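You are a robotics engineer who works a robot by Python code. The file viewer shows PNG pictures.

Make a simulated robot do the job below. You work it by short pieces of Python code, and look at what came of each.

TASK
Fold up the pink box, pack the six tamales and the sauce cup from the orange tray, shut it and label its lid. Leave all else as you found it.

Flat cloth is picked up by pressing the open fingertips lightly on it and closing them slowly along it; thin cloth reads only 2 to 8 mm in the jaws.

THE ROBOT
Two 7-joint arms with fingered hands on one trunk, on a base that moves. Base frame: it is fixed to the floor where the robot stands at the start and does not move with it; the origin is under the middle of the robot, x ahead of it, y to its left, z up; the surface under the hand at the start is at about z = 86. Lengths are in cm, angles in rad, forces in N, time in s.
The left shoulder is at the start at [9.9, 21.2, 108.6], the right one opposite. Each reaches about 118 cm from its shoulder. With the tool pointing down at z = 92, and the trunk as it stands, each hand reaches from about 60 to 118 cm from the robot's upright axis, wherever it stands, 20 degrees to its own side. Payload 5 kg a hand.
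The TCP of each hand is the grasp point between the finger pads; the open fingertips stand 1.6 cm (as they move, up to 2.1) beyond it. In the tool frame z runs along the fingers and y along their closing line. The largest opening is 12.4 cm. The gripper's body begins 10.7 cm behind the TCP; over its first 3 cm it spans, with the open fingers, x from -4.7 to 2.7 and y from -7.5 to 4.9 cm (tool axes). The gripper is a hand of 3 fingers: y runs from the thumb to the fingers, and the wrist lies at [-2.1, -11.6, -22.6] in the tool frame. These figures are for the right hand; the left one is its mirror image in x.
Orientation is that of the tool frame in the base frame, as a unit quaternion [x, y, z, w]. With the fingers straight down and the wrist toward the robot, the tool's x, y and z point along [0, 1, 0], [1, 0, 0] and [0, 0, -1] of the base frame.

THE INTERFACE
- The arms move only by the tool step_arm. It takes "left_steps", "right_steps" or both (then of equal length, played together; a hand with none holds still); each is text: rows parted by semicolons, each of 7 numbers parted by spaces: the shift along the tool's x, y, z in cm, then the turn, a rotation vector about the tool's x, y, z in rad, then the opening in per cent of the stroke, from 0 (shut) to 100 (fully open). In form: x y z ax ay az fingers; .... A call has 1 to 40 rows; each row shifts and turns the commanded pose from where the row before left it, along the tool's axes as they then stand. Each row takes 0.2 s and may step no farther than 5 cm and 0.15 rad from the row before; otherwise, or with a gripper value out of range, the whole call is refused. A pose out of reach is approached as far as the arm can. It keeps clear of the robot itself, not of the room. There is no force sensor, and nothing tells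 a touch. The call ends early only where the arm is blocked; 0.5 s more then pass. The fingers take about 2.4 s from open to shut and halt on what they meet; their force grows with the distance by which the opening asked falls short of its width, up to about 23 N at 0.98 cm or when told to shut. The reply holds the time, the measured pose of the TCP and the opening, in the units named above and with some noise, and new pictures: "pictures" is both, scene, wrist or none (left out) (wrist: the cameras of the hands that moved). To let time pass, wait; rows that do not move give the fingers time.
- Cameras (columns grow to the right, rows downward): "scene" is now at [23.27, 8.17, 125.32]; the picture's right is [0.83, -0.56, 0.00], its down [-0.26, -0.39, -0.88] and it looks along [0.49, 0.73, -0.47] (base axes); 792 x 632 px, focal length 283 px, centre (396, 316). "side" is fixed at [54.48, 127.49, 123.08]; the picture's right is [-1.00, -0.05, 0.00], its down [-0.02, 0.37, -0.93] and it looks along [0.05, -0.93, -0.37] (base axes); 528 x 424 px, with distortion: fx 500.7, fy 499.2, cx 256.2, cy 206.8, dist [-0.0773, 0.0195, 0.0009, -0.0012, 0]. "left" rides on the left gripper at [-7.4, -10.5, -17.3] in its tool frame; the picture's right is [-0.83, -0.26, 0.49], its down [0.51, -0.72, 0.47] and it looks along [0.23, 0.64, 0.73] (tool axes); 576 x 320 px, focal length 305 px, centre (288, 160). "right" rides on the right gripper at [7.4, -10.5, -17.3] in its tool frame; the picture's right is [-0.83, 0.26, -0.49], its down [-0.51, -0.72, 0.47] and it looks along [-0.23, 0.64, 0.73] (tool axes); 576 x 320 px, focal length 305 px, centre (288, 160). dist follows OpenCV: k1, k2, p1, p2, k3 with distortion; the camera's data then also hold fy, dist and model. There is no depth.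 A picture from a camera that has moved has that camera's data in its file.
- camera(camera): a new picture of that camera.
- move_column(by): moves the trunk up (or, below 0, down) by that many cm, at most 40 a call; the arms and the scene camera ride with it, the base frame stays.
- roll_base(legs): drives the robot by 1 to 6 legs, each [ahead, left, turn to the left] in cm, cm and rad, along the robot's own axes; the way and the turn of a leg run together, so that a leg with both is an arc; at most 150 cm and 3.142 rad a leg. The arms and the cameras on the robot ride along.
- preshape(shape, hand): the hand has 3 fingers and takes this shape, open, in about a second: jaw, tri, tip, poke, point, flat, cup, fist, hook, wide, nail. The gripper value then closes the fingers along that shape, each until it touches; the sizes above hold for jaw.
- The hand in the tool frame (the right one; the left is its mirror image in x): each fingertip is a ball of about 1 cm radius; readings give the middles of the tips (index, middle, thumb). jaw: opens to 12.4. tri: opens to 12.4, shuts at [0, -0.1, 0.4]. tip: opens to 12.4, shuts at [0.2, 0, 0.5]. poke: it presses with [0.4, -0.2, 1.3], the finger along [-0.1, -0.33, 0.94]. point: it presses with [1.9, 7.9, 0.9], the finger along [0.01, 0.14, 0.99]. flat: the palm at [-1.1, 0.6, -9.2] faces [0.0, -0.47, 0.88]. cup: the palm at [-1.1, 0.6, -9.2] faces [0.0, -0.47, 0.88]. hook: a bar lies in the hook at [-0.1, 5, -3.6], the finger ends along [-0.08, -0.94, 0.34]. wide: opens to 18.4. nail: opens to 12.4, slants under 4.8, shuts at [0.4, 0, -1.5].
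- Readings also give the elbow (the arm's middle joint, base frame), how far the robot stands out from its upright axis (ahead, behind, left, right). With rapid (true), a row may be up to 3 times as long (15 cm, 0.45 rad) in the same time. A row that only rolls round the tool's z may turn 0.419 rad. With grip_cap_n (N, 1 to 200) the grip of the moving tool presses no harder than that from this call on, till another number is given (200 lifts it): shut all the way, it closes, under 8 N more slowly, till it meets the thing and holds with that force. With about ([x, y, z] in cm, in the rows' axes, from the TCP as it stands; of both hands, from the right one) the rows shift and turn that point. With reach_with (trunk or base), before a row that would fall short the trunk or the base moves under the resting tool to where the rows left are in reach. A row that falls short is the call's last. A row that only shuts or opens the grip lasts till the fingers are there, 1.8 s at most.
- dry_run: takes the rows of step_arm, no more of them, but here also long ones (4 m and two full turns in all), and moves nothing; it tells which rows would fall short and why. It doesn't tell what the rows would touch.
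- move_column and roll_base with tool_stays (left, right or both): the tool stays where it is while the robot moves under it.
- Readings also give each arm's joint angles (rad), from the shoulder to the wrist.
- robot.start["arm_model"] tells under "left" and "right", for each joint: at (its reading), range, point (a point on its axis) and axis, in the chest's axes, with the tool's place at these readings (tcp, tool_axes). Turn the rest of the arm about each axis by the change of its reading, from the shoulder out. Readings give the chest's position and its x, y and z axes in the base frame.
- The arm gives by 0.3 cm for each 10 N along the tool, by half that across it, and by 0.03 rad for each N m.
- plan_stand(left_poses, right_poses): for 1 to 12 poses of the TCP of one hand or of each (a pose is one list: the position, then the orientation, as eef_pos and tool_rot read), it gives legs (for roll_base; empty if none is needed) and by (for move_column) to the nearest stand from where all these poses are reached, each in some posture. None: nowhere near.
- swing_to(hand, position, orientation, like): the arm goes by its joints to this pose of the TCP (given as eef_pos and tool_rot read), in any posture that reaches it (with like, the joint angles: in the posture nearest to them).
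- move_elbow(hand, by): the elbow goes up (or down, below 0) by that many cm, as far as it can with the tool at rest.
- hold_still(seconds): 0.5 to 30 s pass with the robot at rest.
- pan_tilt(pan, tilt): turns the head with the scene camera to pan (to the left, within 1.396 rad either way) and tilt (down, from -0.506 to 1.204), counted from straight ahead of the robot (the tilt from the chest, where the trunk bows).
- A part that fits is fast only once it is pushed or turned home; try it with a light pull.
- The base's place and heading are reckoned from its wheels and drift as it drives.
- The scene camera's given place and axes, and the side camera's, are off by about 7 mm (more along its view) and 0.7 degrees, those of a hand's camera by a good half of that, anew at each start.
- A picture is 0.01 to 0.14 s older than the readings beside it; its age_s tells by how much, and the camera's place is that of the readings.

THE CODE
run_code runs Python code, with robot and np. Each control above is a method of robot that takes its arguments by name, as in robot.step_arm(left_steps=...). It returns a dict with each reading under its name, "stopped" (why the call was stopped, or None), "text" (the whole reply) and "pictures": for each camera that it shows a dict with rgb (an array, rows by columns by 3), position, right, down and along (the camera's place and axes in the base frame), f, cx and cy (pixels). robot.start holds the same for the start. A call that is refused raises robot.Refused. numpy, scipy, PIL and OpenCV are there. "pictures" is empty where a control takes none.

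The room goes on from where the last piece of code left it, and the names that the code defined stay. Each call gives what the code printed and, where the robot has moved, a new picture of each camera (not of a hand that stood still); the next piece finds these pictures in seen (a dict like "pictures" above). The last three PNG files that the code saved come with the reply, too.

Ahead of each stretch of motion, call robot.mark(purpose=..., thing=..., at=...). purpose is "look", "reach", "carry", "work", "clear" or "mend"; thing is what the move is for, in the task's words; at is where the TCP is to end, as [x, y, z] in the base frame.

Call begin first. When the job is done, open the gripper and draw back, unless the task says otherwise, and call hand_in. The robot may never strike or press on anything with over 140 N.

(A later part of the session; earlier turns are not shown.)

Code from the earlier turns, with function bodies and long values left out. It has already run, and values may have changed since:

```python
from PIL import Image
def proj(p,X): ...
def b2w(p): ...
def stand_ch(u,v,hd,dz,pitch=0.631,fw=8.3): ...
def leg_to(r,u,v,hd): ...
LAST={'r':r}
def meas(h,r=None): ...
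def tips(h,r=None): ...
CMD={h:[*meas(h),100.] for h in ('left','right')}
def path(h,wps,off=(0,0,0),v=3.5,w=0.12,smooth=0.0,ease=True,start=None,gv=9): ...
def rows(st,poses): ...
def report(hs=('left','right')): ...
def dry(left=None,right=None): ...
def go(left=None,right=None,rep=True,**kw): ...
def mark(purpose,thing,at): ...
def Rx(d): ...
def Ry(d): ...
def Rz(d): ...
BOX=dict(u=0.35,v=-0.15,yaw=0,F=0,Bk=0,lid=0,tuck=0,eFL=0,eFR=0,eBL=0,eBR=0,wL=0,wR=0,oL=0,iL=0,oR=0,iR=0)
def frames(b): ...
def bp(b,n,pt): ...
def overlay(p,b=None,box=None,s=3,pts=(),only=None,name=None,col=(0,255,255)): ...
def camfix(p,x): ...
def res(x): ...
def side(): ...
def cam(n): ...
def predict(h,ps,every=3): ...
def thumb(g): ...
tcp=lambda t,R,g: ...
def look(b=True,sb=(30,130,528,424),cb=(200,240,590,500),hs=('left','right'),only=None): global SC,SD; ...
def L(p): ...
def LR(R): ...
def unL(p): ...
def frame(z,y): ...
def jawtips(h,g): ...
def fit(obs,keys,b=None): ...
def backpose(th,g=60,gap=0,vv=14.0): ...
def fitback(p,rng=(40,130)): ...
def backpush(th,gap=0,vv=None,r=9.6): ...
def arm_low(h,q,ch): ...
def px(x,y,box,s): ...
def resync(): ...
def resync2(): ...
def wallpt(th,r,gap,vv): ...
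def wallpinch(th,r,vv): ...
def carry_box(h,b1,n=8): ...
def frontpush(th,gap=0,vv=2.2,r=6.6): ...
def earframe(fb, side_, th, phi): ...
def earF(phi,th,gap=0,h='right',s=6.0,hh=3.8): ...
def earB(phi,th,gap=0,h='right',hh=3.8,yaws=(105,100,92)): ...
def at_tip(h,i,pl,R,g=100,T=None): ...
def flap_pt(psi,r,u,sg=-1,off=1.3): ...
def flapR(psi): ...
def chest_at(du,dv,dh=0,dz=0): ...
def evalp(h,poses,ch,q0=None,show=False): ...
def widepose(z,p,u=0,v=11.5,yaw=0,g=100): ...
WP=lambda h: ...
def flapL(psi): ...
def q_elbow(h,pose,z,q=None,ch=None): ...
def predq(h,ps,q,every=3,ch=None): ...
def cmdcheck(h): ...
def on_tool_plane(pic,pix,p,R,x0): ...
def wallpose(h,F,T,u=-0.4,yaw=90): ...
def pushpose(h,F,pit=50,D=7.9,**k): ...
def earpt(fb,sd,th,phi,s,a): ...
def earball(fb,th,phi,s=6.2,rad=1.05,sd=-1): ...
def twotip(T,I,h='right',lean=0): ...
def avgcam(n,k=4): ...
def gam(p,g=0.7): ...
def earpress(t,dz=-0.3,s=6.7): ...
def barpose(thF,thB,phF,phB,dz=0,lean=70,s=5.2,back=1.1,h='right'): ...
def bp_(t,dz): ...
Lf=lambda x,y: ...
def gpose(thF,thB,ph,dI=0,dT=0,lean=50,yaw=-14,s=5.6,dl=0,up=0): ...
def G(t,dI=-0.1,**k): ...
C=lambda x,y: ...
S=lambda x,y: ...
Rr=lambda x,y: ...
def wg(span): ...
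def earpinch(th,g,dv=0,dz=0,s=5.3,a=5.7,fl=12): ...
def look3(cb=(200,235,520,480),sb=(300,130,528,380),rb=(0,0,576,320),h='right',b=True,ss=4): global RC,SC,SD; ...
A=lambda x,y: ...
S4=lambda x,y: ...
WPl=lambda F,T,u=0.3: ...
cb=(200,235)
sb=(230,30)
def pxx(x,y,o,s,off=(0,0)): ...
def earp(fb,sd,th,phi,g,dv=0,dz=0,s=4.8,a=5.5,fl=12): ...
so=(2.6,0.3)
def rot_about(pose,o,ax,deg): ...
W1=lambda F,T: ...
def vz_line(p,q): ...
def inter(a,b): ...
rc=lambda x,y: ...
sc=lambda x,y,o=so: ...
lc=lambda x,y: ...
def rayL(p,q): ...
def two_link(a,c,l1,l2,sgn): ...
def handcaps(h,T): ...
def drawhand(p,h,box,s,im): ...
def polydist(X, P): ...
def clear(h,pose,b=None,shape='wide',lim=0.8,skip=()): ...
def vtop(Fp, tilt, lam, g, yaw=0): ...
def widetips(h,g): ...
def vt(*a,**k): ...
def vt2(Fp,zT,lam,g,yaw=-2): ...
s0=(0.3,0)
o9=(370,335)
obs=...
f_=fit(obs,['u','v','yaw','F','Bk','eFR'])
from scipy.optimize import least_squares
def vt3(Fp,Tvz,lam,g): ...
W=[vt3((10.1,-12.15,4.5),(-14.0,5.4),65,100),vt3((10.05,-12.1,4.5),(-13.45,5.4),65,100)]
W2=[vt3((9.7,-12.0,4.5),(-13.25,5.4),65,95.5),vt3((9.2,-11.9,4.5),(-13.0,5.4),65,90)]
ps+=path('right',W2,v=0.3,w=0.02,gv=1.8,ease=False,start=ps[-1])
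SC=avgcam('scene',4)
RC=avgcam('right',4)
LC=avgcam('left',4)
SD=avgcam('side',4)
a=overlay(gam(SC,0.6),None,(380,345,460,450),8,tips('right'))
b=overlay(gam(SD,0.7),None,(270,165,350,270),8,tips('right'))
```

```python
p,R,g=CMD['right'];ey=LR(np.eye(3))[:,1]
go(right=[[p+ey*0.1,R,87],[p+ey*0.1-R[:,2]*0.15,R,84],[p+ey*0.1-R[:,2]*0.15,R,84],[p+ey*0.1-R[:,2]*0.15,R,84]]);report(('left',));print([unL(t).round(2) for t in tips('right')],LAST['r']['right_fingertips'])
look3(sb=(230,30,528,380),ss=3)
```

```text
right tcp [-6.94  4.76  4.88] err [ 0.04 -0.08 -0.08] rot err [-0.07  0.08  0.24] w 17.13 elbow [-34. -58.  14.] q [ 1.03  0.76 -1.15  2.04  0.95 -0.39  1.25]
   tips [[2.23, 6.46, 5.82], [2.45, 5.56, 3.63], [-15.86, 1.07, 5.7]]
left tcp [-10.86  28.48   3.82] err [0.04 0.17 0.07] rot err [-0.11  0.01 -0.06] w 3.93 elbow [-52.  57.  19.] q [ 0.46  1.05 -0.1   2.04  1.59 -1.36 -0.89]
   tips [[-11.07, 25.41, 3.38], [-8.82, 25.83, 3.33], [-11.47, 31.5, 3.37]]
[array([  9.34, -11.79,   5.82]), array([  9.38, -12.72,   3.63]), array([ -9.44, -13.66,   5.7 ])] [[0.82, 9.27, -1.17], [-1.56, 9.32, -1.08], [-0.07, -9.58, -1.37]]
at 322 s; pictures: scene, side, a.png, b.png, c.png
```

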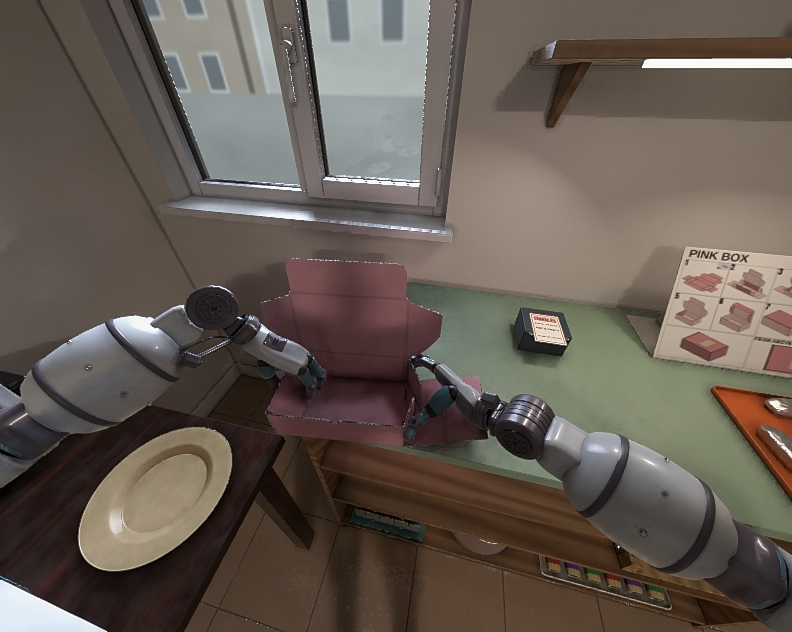

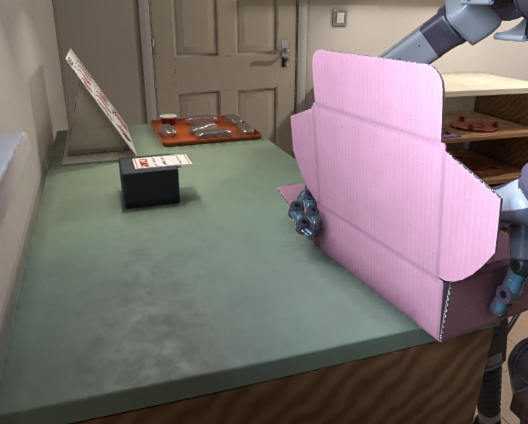

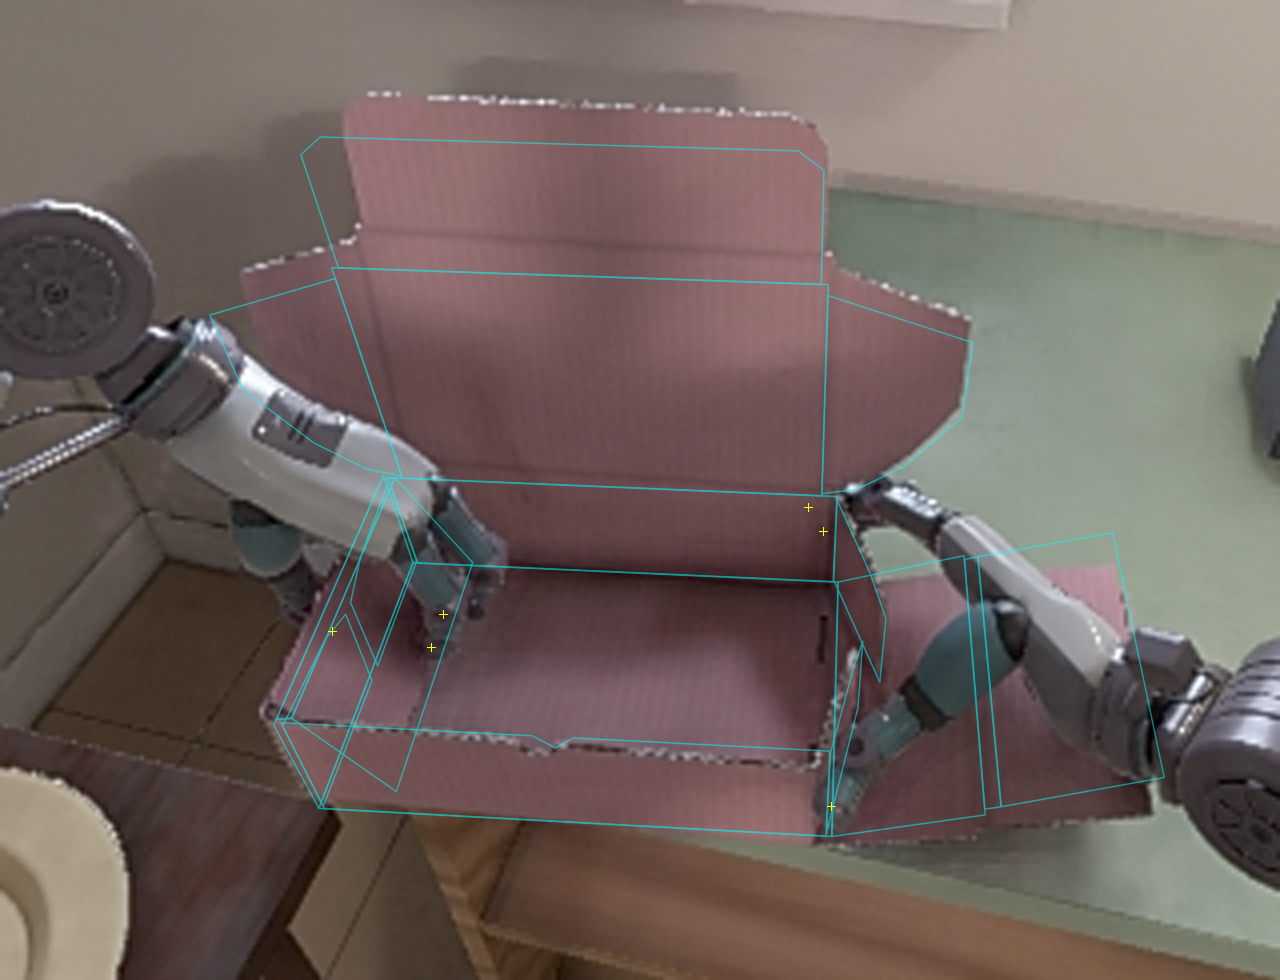

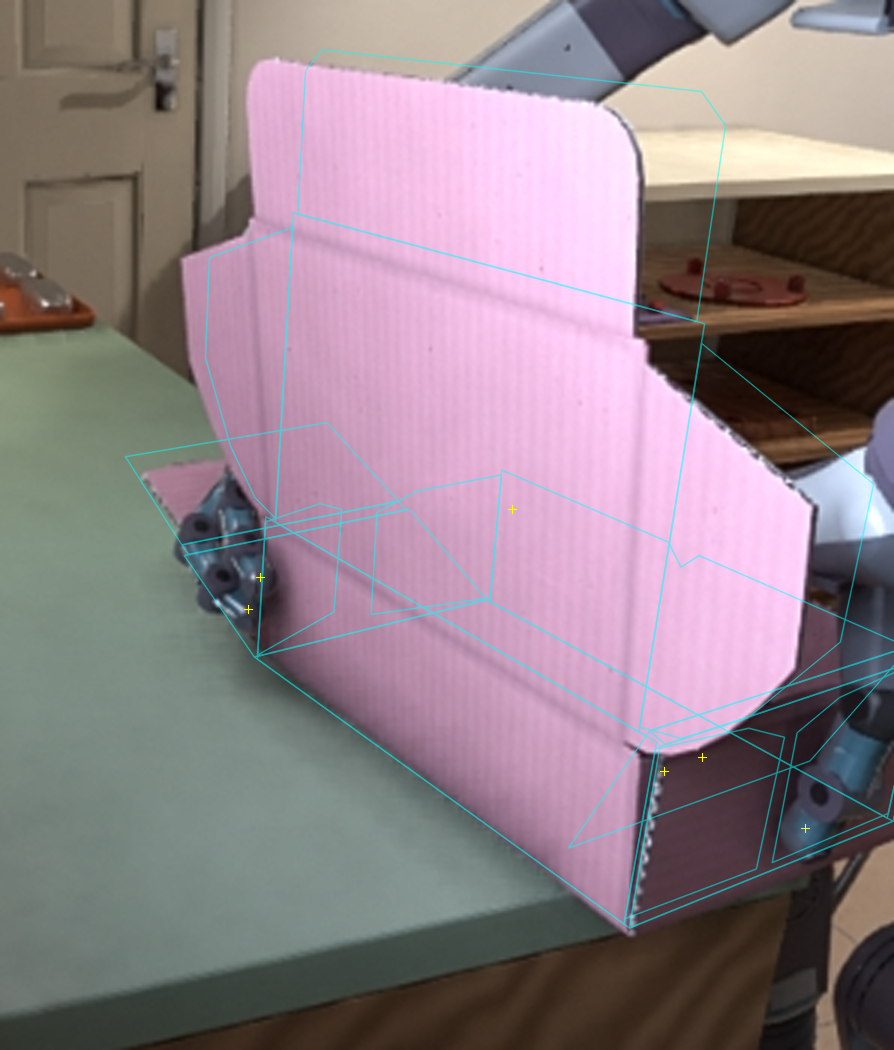

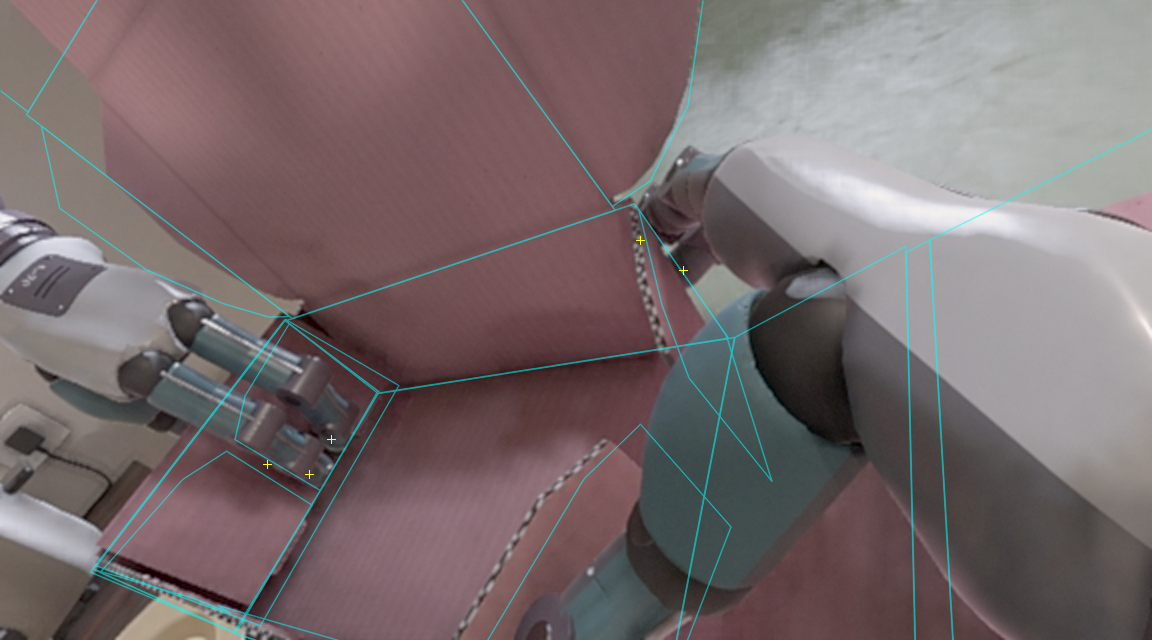

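```python
for k in range(3):
    r=robot.hold_still(seconds=0.7);LAST['r']=r
    print(r['time'],r['right_gripper_width'],r['right_fingertips'],r['left_gripper_width'],r['left_fingertips'])
report()
```

```text
322.6 17.09 [[0.82, 9.27, -1.17], [-1.56, 9.32, -1.08], [-0.08, -9.48, -1.29]] 3.93 [[-0.86, 2.96, 0.45], [1.43, 3.03, 0.5], [0.05, -3.08, 0.44]]
323.3 17.09 [[0.82, 9.27, -1.17], [-1.56, 9.32, -1.08], [-0.08, -9.48, -1.29]] 3.93 [[-0.86, 2.96, 0.45], [1.43, 3.03, 0.5], [0.05, -3.08, 0.44]]
324.0 17.09 [[0.82, 9.27, -1.17], [-1.56, 9.32, -1.08], [-0.08, -9.48, -1.29]] 3.93 [[-0.86, 2.96, 0.45], [1.43, 3.03, 0.5], [0.05, -3.08, 0.44]]
left tcp [-10.86  28.48   3.82] err [0.04 0.17 0.07] rot err [-0.11  0.01 -0.06] w 3.93 elbow [-52.  57.  19.] q [ 0.46  1.05 -0.1   2.04  1.59 -1.36 -0.89]
   tips [[-11.07, 25.41, 3.38], [-8.82, 25.83, 3.33], [-11.47, 31.5, 3.37]]
right tcp [-6.94  4.72  4.89] err [ 0.04 -0.11 -0.07] rot err [0.1  0.28 0.39] w 17.09 elbow [-34. -57.  14.] q [ 1.03  0.76 -1.15  2.04  0.95 -0.39  1.24]
   tips [[2.23, 6.45, 5.8], [2.44, 5.55, 3.6], [-15.77, 1.11, 5.69]]
at 324 s; pictures: scene, side
```

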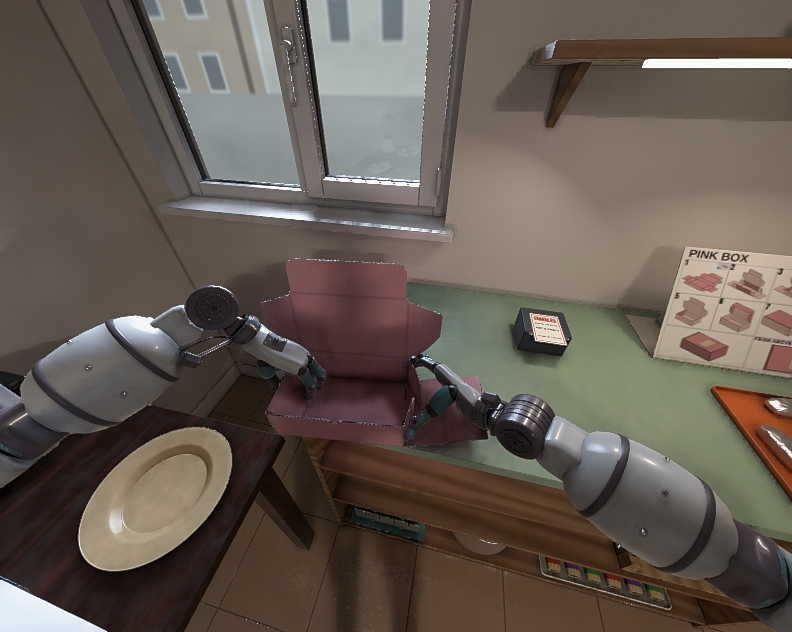

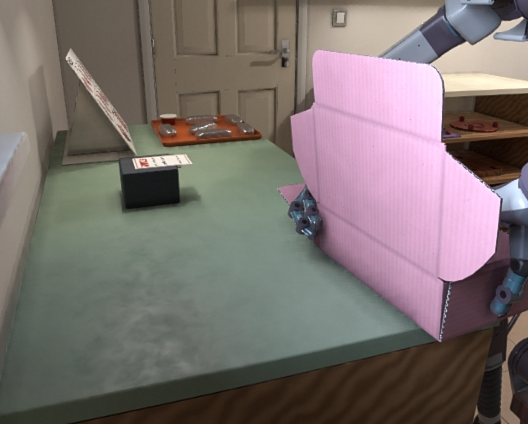

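```python
p,R,g=CMD['right']
r=go(right=[[p,R,72],[p,R,72],[p,R,72]]);report(('left',));print(r['time'],[unL(t).round(2) for t in tips('right')],LAST['r']['right_fingertips'])
look3(sb=(230,30,528,380),ss=3)
```

```text
right tcp [-6.94  4.73  4.89] err [ 0.04 -0.1  -0.07] rot err [0.1  0.28 0.39] w 17.09 elbow [-34. -57.  14.] q [ 1.03  0.76 -1.15  2.04  0.95 -0.39  1.24]
   tips [[2.23, 6.46, 5.8], [2.45, 5.56, 3.6], [-15.76, 1.12, 5.69]]
left tcp [-10.86  28.48   3.82] err [0.04 0.17 0.07] rot err [-0.11  0.01 -0.06] w 3.93 elbow [-52.  57.  19.] q [ 0.46  1.05 -0.1   2.04  1.59 -1.36 -0.89]
   tips [[-11.07, 25.41, 3.38], [-8.82, 25.83, 3.33], [-11.47, 31.5, 3.37]]
324.8 [array([  9.34, -11.79,   5.8 ]), array([  9.38, -12.71,   3.6 ]), array([ -9.34, -13.63,   5.69])] [[0.82, 9.27, -1.17], [-1.56, 9.32, -1.08], [-0.08, -9.48, -1.29]]
at 325 s; pictures: scene, side, a.png, b.png, c.png
```

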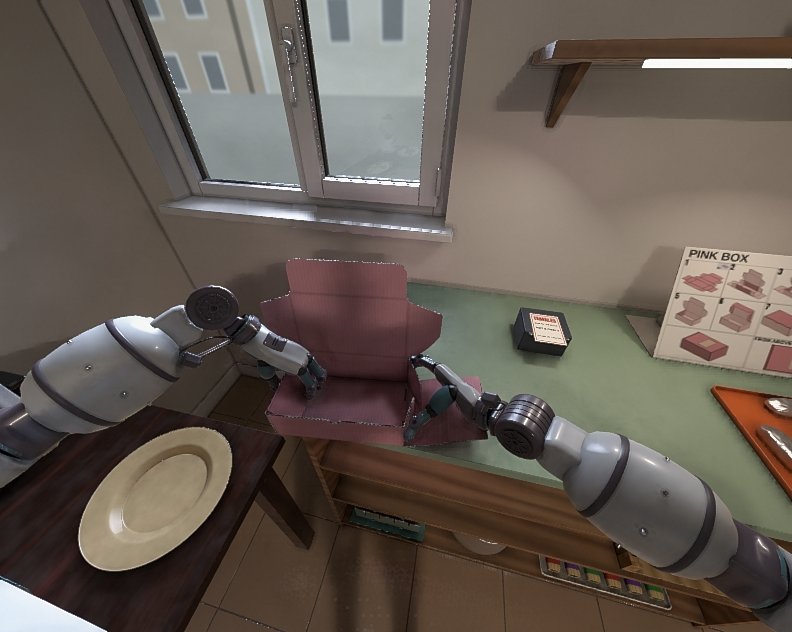

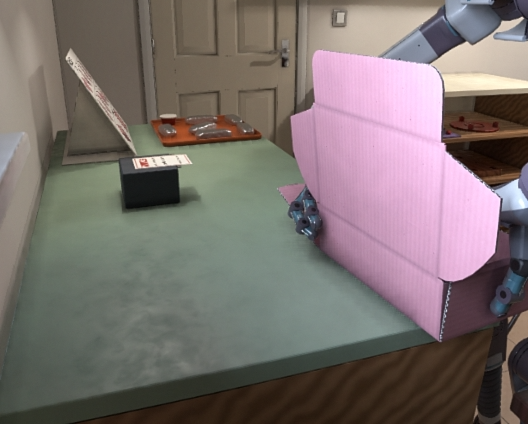

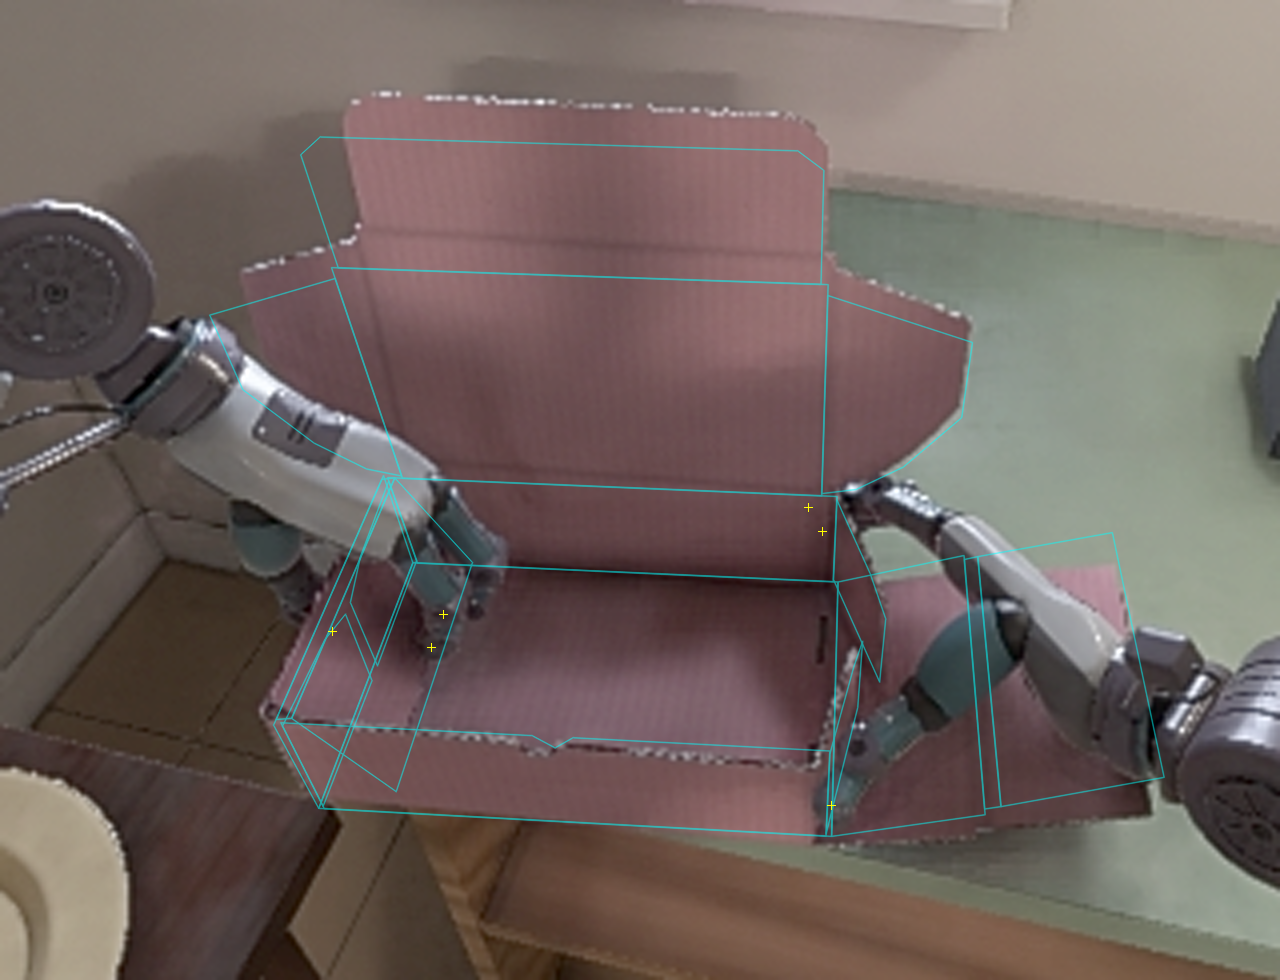

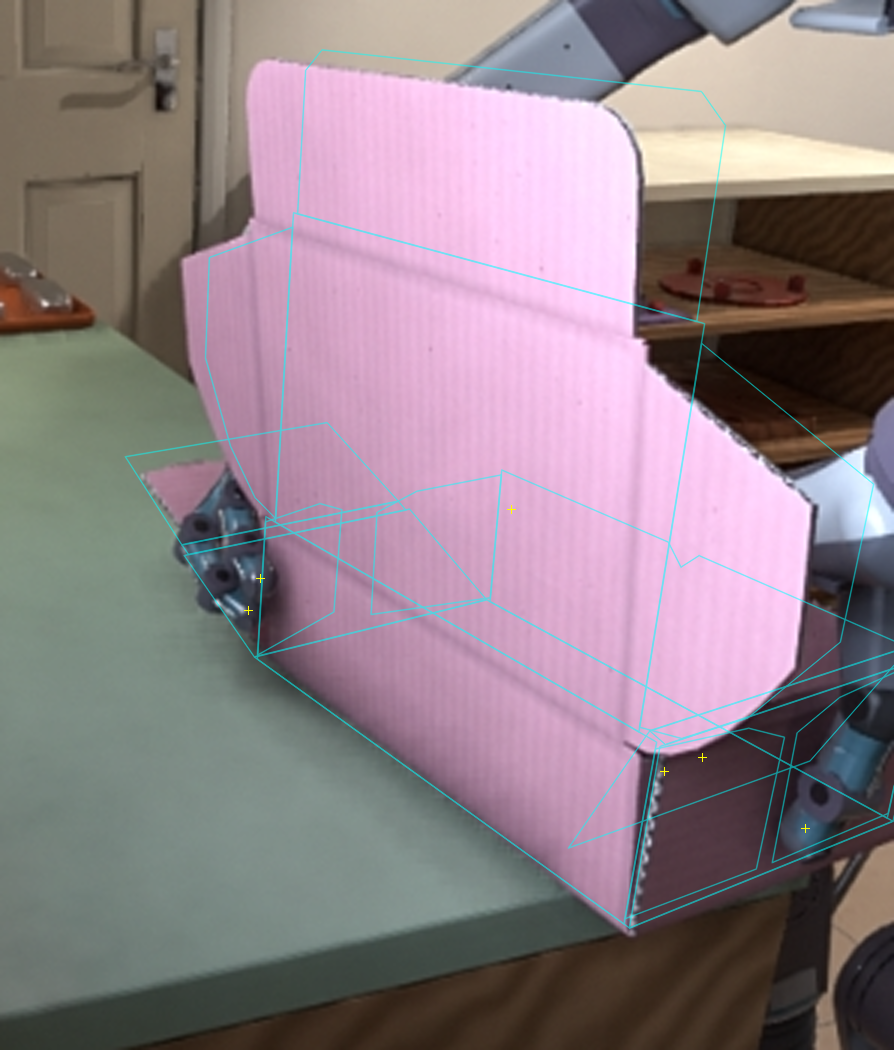

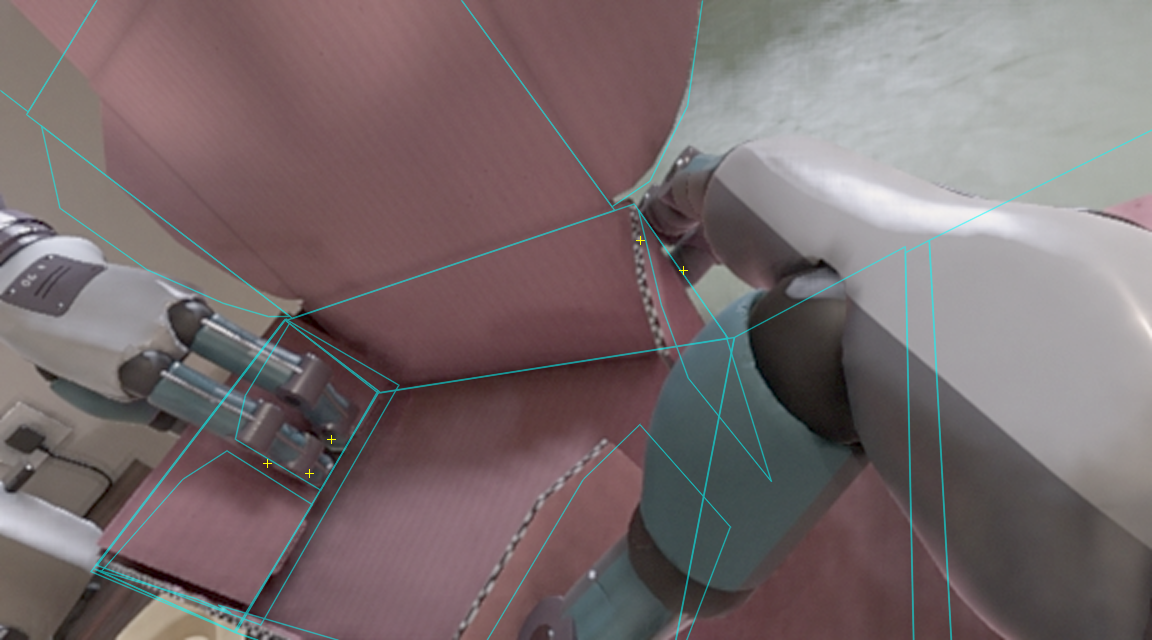

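```python
def lidangle():
    s=avgcam('side',2);im=s['rgb'].astype(int);pink=(im[...,0]-im[...,1]>25)&(im[...,0]>170)
    return [int(np.nonzero(pink[y,250:500])[0].min()+250) for y in (70,90)],[int(np.nonzero(pink[y,250:450])[0].max()+250) for y in (90,120)]
print(lidangle())
p,R,g=CMD['right'];piv=tips('right')[:2].mean(0)
for k in (1,2):
    q_=rot_about([p,R,g],piv,(0,0,1),-1.5*k);q_[0]=q_[0]+ey*0.2*k
    r=go(right=path('right',[q_],v=0.2,w=0.01,ease=False));report(('left',))
    print([unL(t).round(2) for t in tips('right')],r['right_fingertips'],lidangle())
look3(sb=(230,30,528,380),ss=3)
```

```text
([312, 314], [438, 441])
right tcp [-7.09  4.89  5.  ] err [-0.04 -0.39  0.04] rot err [0.23 0.29 0.59] w 17.05 elbow [-35. -57.  13.] q [ 0.99  0.75 -1.11  2.05  0.89 -0.42  1.29]
   tips [[2.01, 6.31, 5.9], [2.32, 5.51, 3.71], [-16.02, 1.35, 5.66]]
left tcp [-10.84  28.5    3.78] err [0.06 0.18 0.03] rot err [ 0.    0.   -0.06] w 3.89 elbow [-51.  57.  19.] q [ 0.46  1.05 -0.1   2.04  1.59 -1.36 -0.89]
   tips [[-11.05, 25.42, 3.33], [-8.8, 25.84, 3.28], [-11.42, 31.71, 3.42]]
[array([  9.1, -11.9,   5.9]), array([  9.24, -12.74,   3.71]), array([ -9.54, -13.35,   5.66])] [[0.78, 9.14, -1.22], [-1.56, 9.32, -1.08], [-0.25, -9.53, -1.33]] ([314, 316], [440, 442])
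right tcp [-7.18  5.3   4.88] err [-0.07 -0.42 -0.08] rot err [0.41 0.08 0.66] w 17.08 elbow [-36. -56.  12.] q [ 0.95  0.73 -1.07  2.06  0.82 -0.44  1.33]
   tips [[1.94, 6.6, 5.8], [2.24, 5.69, 3.63], [-16.29, 1.95, 5.57]]
left tcp [-10.8   28.61   3.8 ] err [0.1  0.3  0.05] rot err [ 0.    0.   -0.06] w 4.07 elbow [-51.  57.  19.] q [ 0.46  1.05 -0.1   2.04  1.59 -1.36 -0.89]
   tips [[-11.02, 25.64, 3.33], [-8.76, 25.96, 3.3], [-11.33, 32.06, 3.4]]
[array([  9.08, -11.6 ,   5.8 ]), array([  9.2 , -12.55,   3.63]), array([ -9.7 , -12.72,   5.57])] [[0.81, 9.15, -1.12], [-1.56, 9.32, -1.08], [-0.19, -9.63, -1.38]] ([315, 317], [444, 442])
at 327 s; pictures: scene, right, side, a.png, b.png, c.png
```

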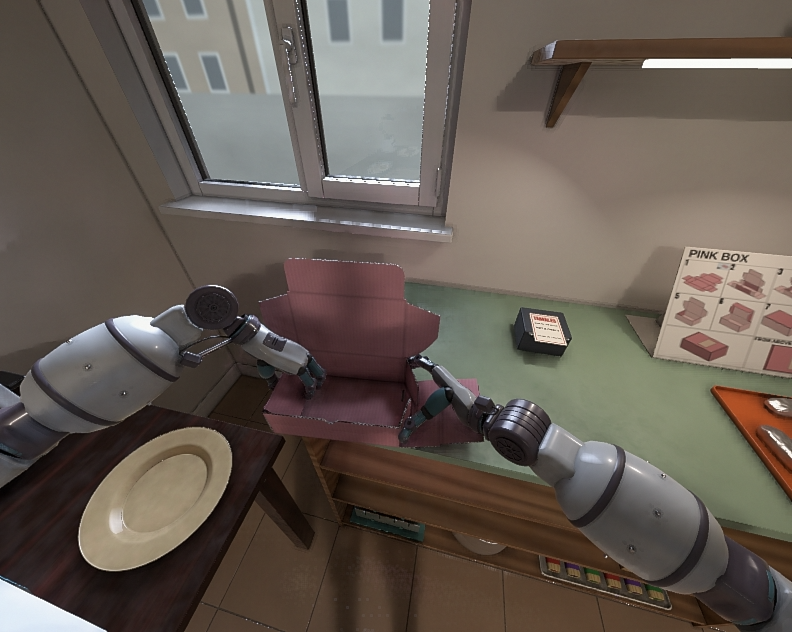

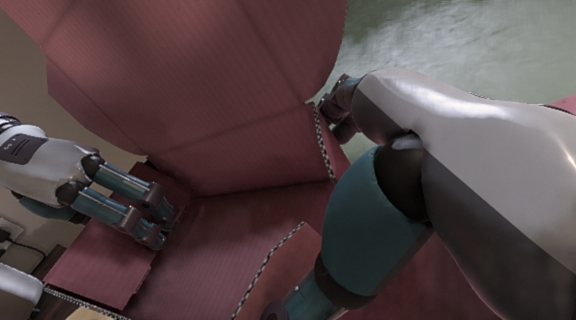

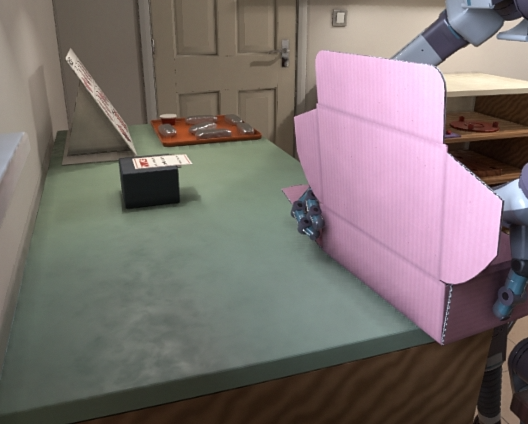

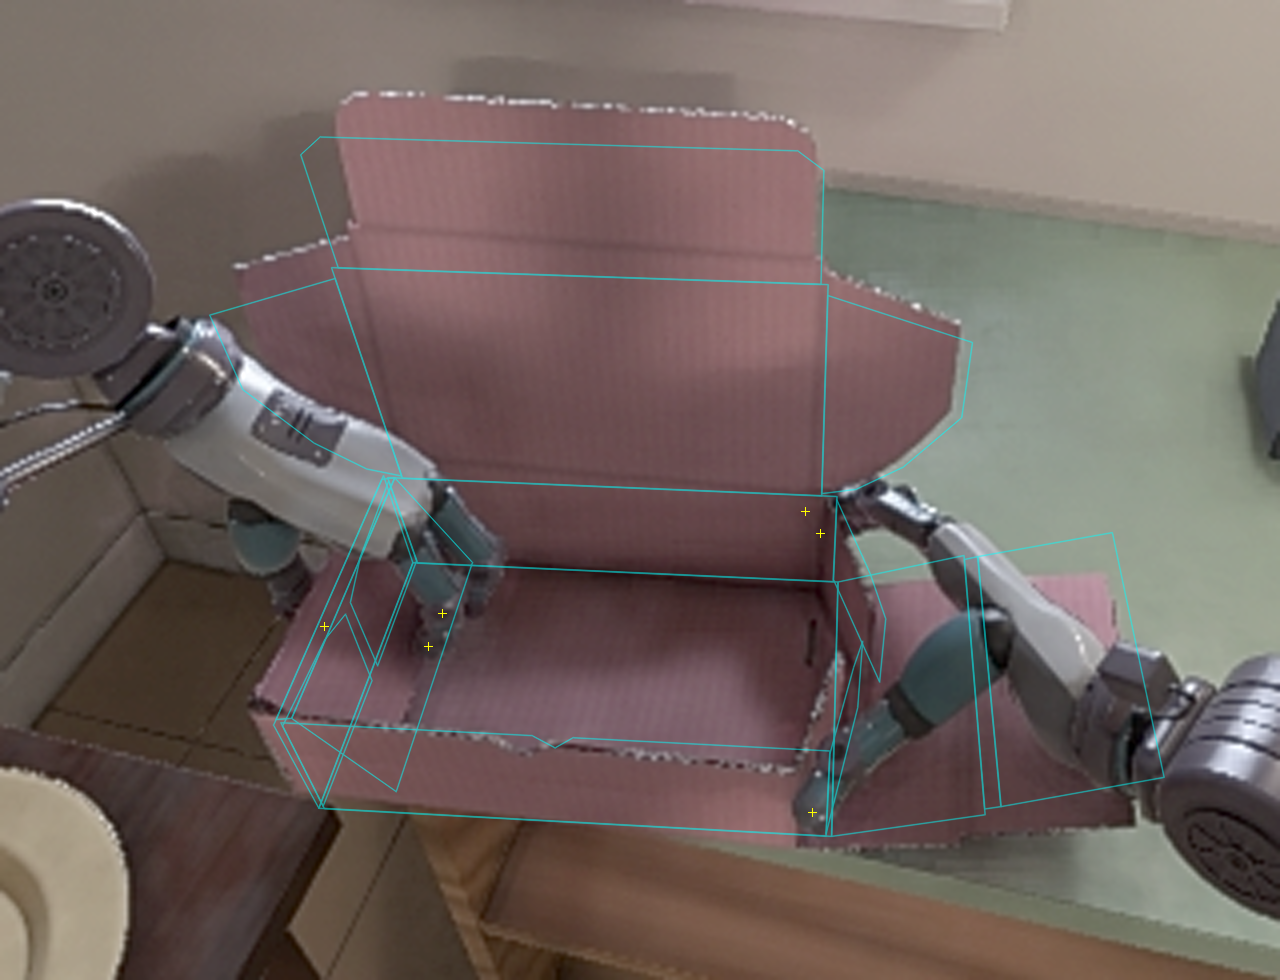

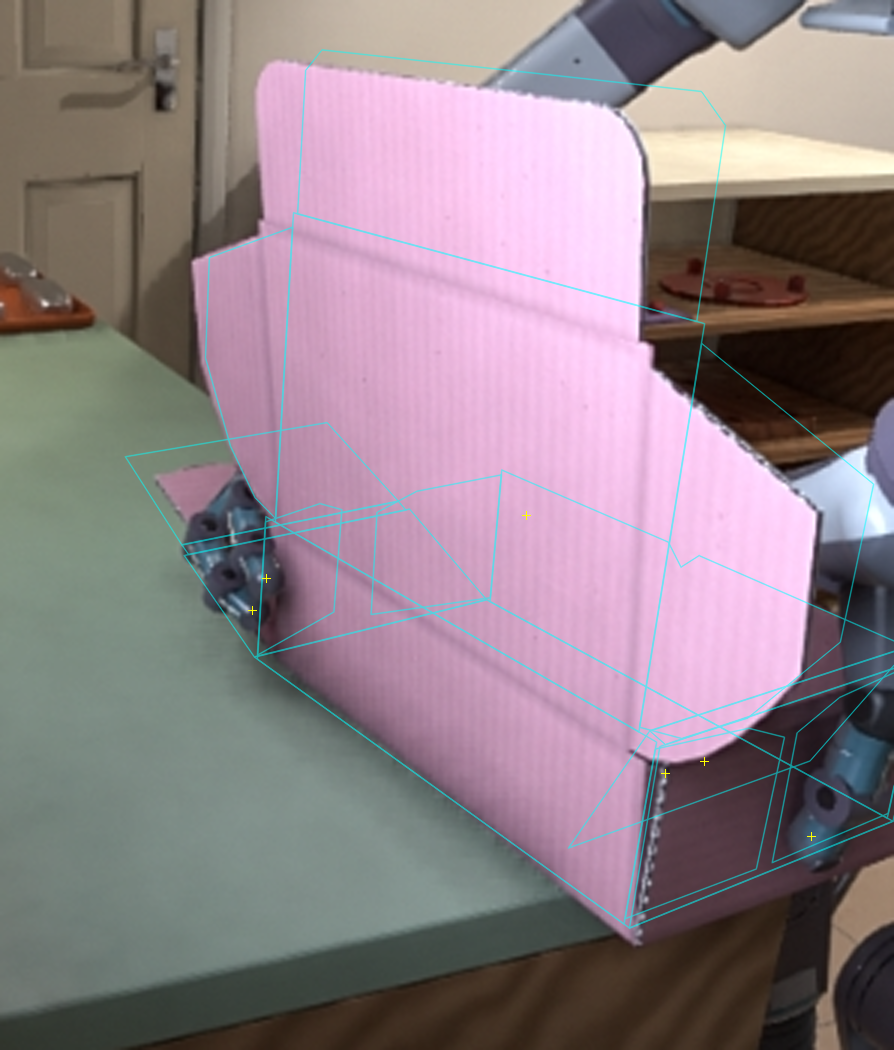

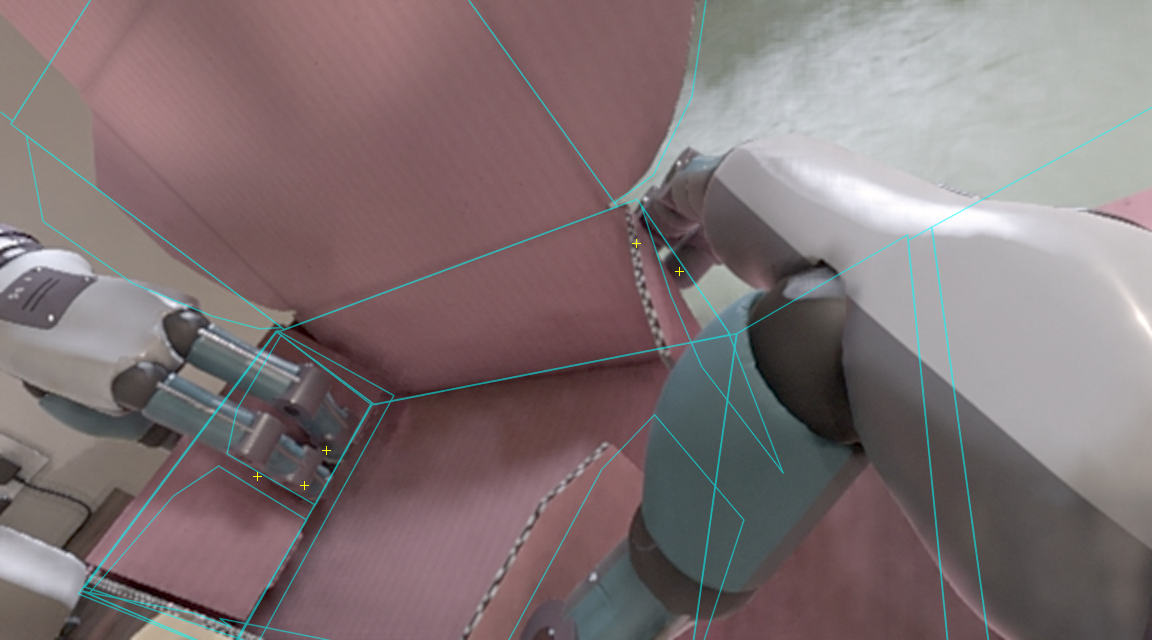

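```python
SC=avgcam('scene',4);RC=avgcam('right',4);SD=avgcam('side',4);LC=avgcam('left',3)
obs=[(SC,('F',(-8.3,-13.45)),pxx(803,771,cb,4,s0)),(SC,('floor',(8.06,-13.3,0.14)),pxx(820,590,cb,4,s0)),(SC,('eFR',(-6.6,-7.7)),pxx(838,655,cb,4,s0)),
(SC,('F',(-8.3,13.45)),pxx(255,708,cb,4,so)),(SC,('iR',(7.6,-8.15)),pxx(1108,575,cb,4,s0)),(SC,('iR',(-7.6,-8.15)),pxx(1135,825,cb,4,s0)),
(RC,('Bk',(8.3,-13.45)),pxx(630,203,(0,0),2,(-1.5,1.0))),(RC,('eFR',(-6.6,-7.7)),pxx(607,444,(0,0),2,(-1.5,1.0))),
(SD,('floor',(8.3,13.75)),pxx(638,943,sb,3)),(SD,('lid',(16,-12.55)),pxx(260,220,sb,3)),(SD,('lid',(16,12.55)),pxx(653,347,sb,3)),(SD,('Bk',(8.3,13.45)),pxx(648,762,sb,3)),(SD,('iR',(7.6,-8.15)),pxx(155,475,sb,3))]
f_=fit(obs,['u','v','yaw','F','Bk','eFR','oR']);BOX.update(f_)
for p_,m,q in obs: print(m,(proj(p_,b2w(bp(BOX,*m)))-q).round(1))
print([unL(t).round(2) for t in tips('right')],[unL(t).round(2) for t in tips('left')])
print(clear('right',[*meas('right'),92]))
overlay(gam(SC,0.6),BOX,(380,345,480,455),9,tips('right'),name='a.png')
overlay(gam(LC,0.5),None,(100,0,440,320),4,name='b.png')
overlay(gam(RC,0.55),BOX,None,2,tips('right'),name='c.png')
```

```text
{'u': -9.6, 'v': 17.3, 'yaw': 8.4, 'F': 91.2, 'Bk': 83.7, 'eFR': 79.4, 'oR': 17.4} res 5.2
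('F', (-8.3, -13.45)) [-0.9 -1.5]
('floor', (8.06, -13.3, 0.14)) [-0.1  0.6]
('eFR', (-6.6, -7.7)) [ 0.1 -0.4]
('F', (-8.3, 13.45)) [2.6 1.8]
('iR', (7.6, -8.15)) [ 0.2 -1.3]
('iR', (-7.6, -8.15)) [ 2.7 -0.6]
('Bk', (8.3, -13.45)) [-5.2  0.8]
('eFR', (-6.6, -7.7)) [-0.2  1. ]
('floor', (8.3, 13.75)) [-1.  -0.7]
('lid', (16, -12.55)) [0.4 0.3]
('lid', (16, 12.55)) [-1.6 -1.7]
('Bk', (8.3, 13.45)) [-1.4 -0.8]
('iR', (7.6, -8.15)) [-1.9  0.4]
[array([  9.89, -12.3 ,   5.8 ]), array([ 10.05, -13.24,   3.63]), array([ -8.82, -14.24,   5.57])] [array([-0.15,  8.43,  3.33]), array([2.13, 8.42, 3.3 ]), array([ 0.48, 14.83,  3.4 ])]
{'f0-Bk': 0.13, 'f0-eBR': 0.51, 'f1-Bk': 0.4, 'f1-eBR': 0.55, 'th1-F': 0.79, 'th1-eFR': 0.29, 'th2-F': -0.42, 'th2-eFR': -0.44}
at 327 s; pictures: a.png, b.png, c.png
```

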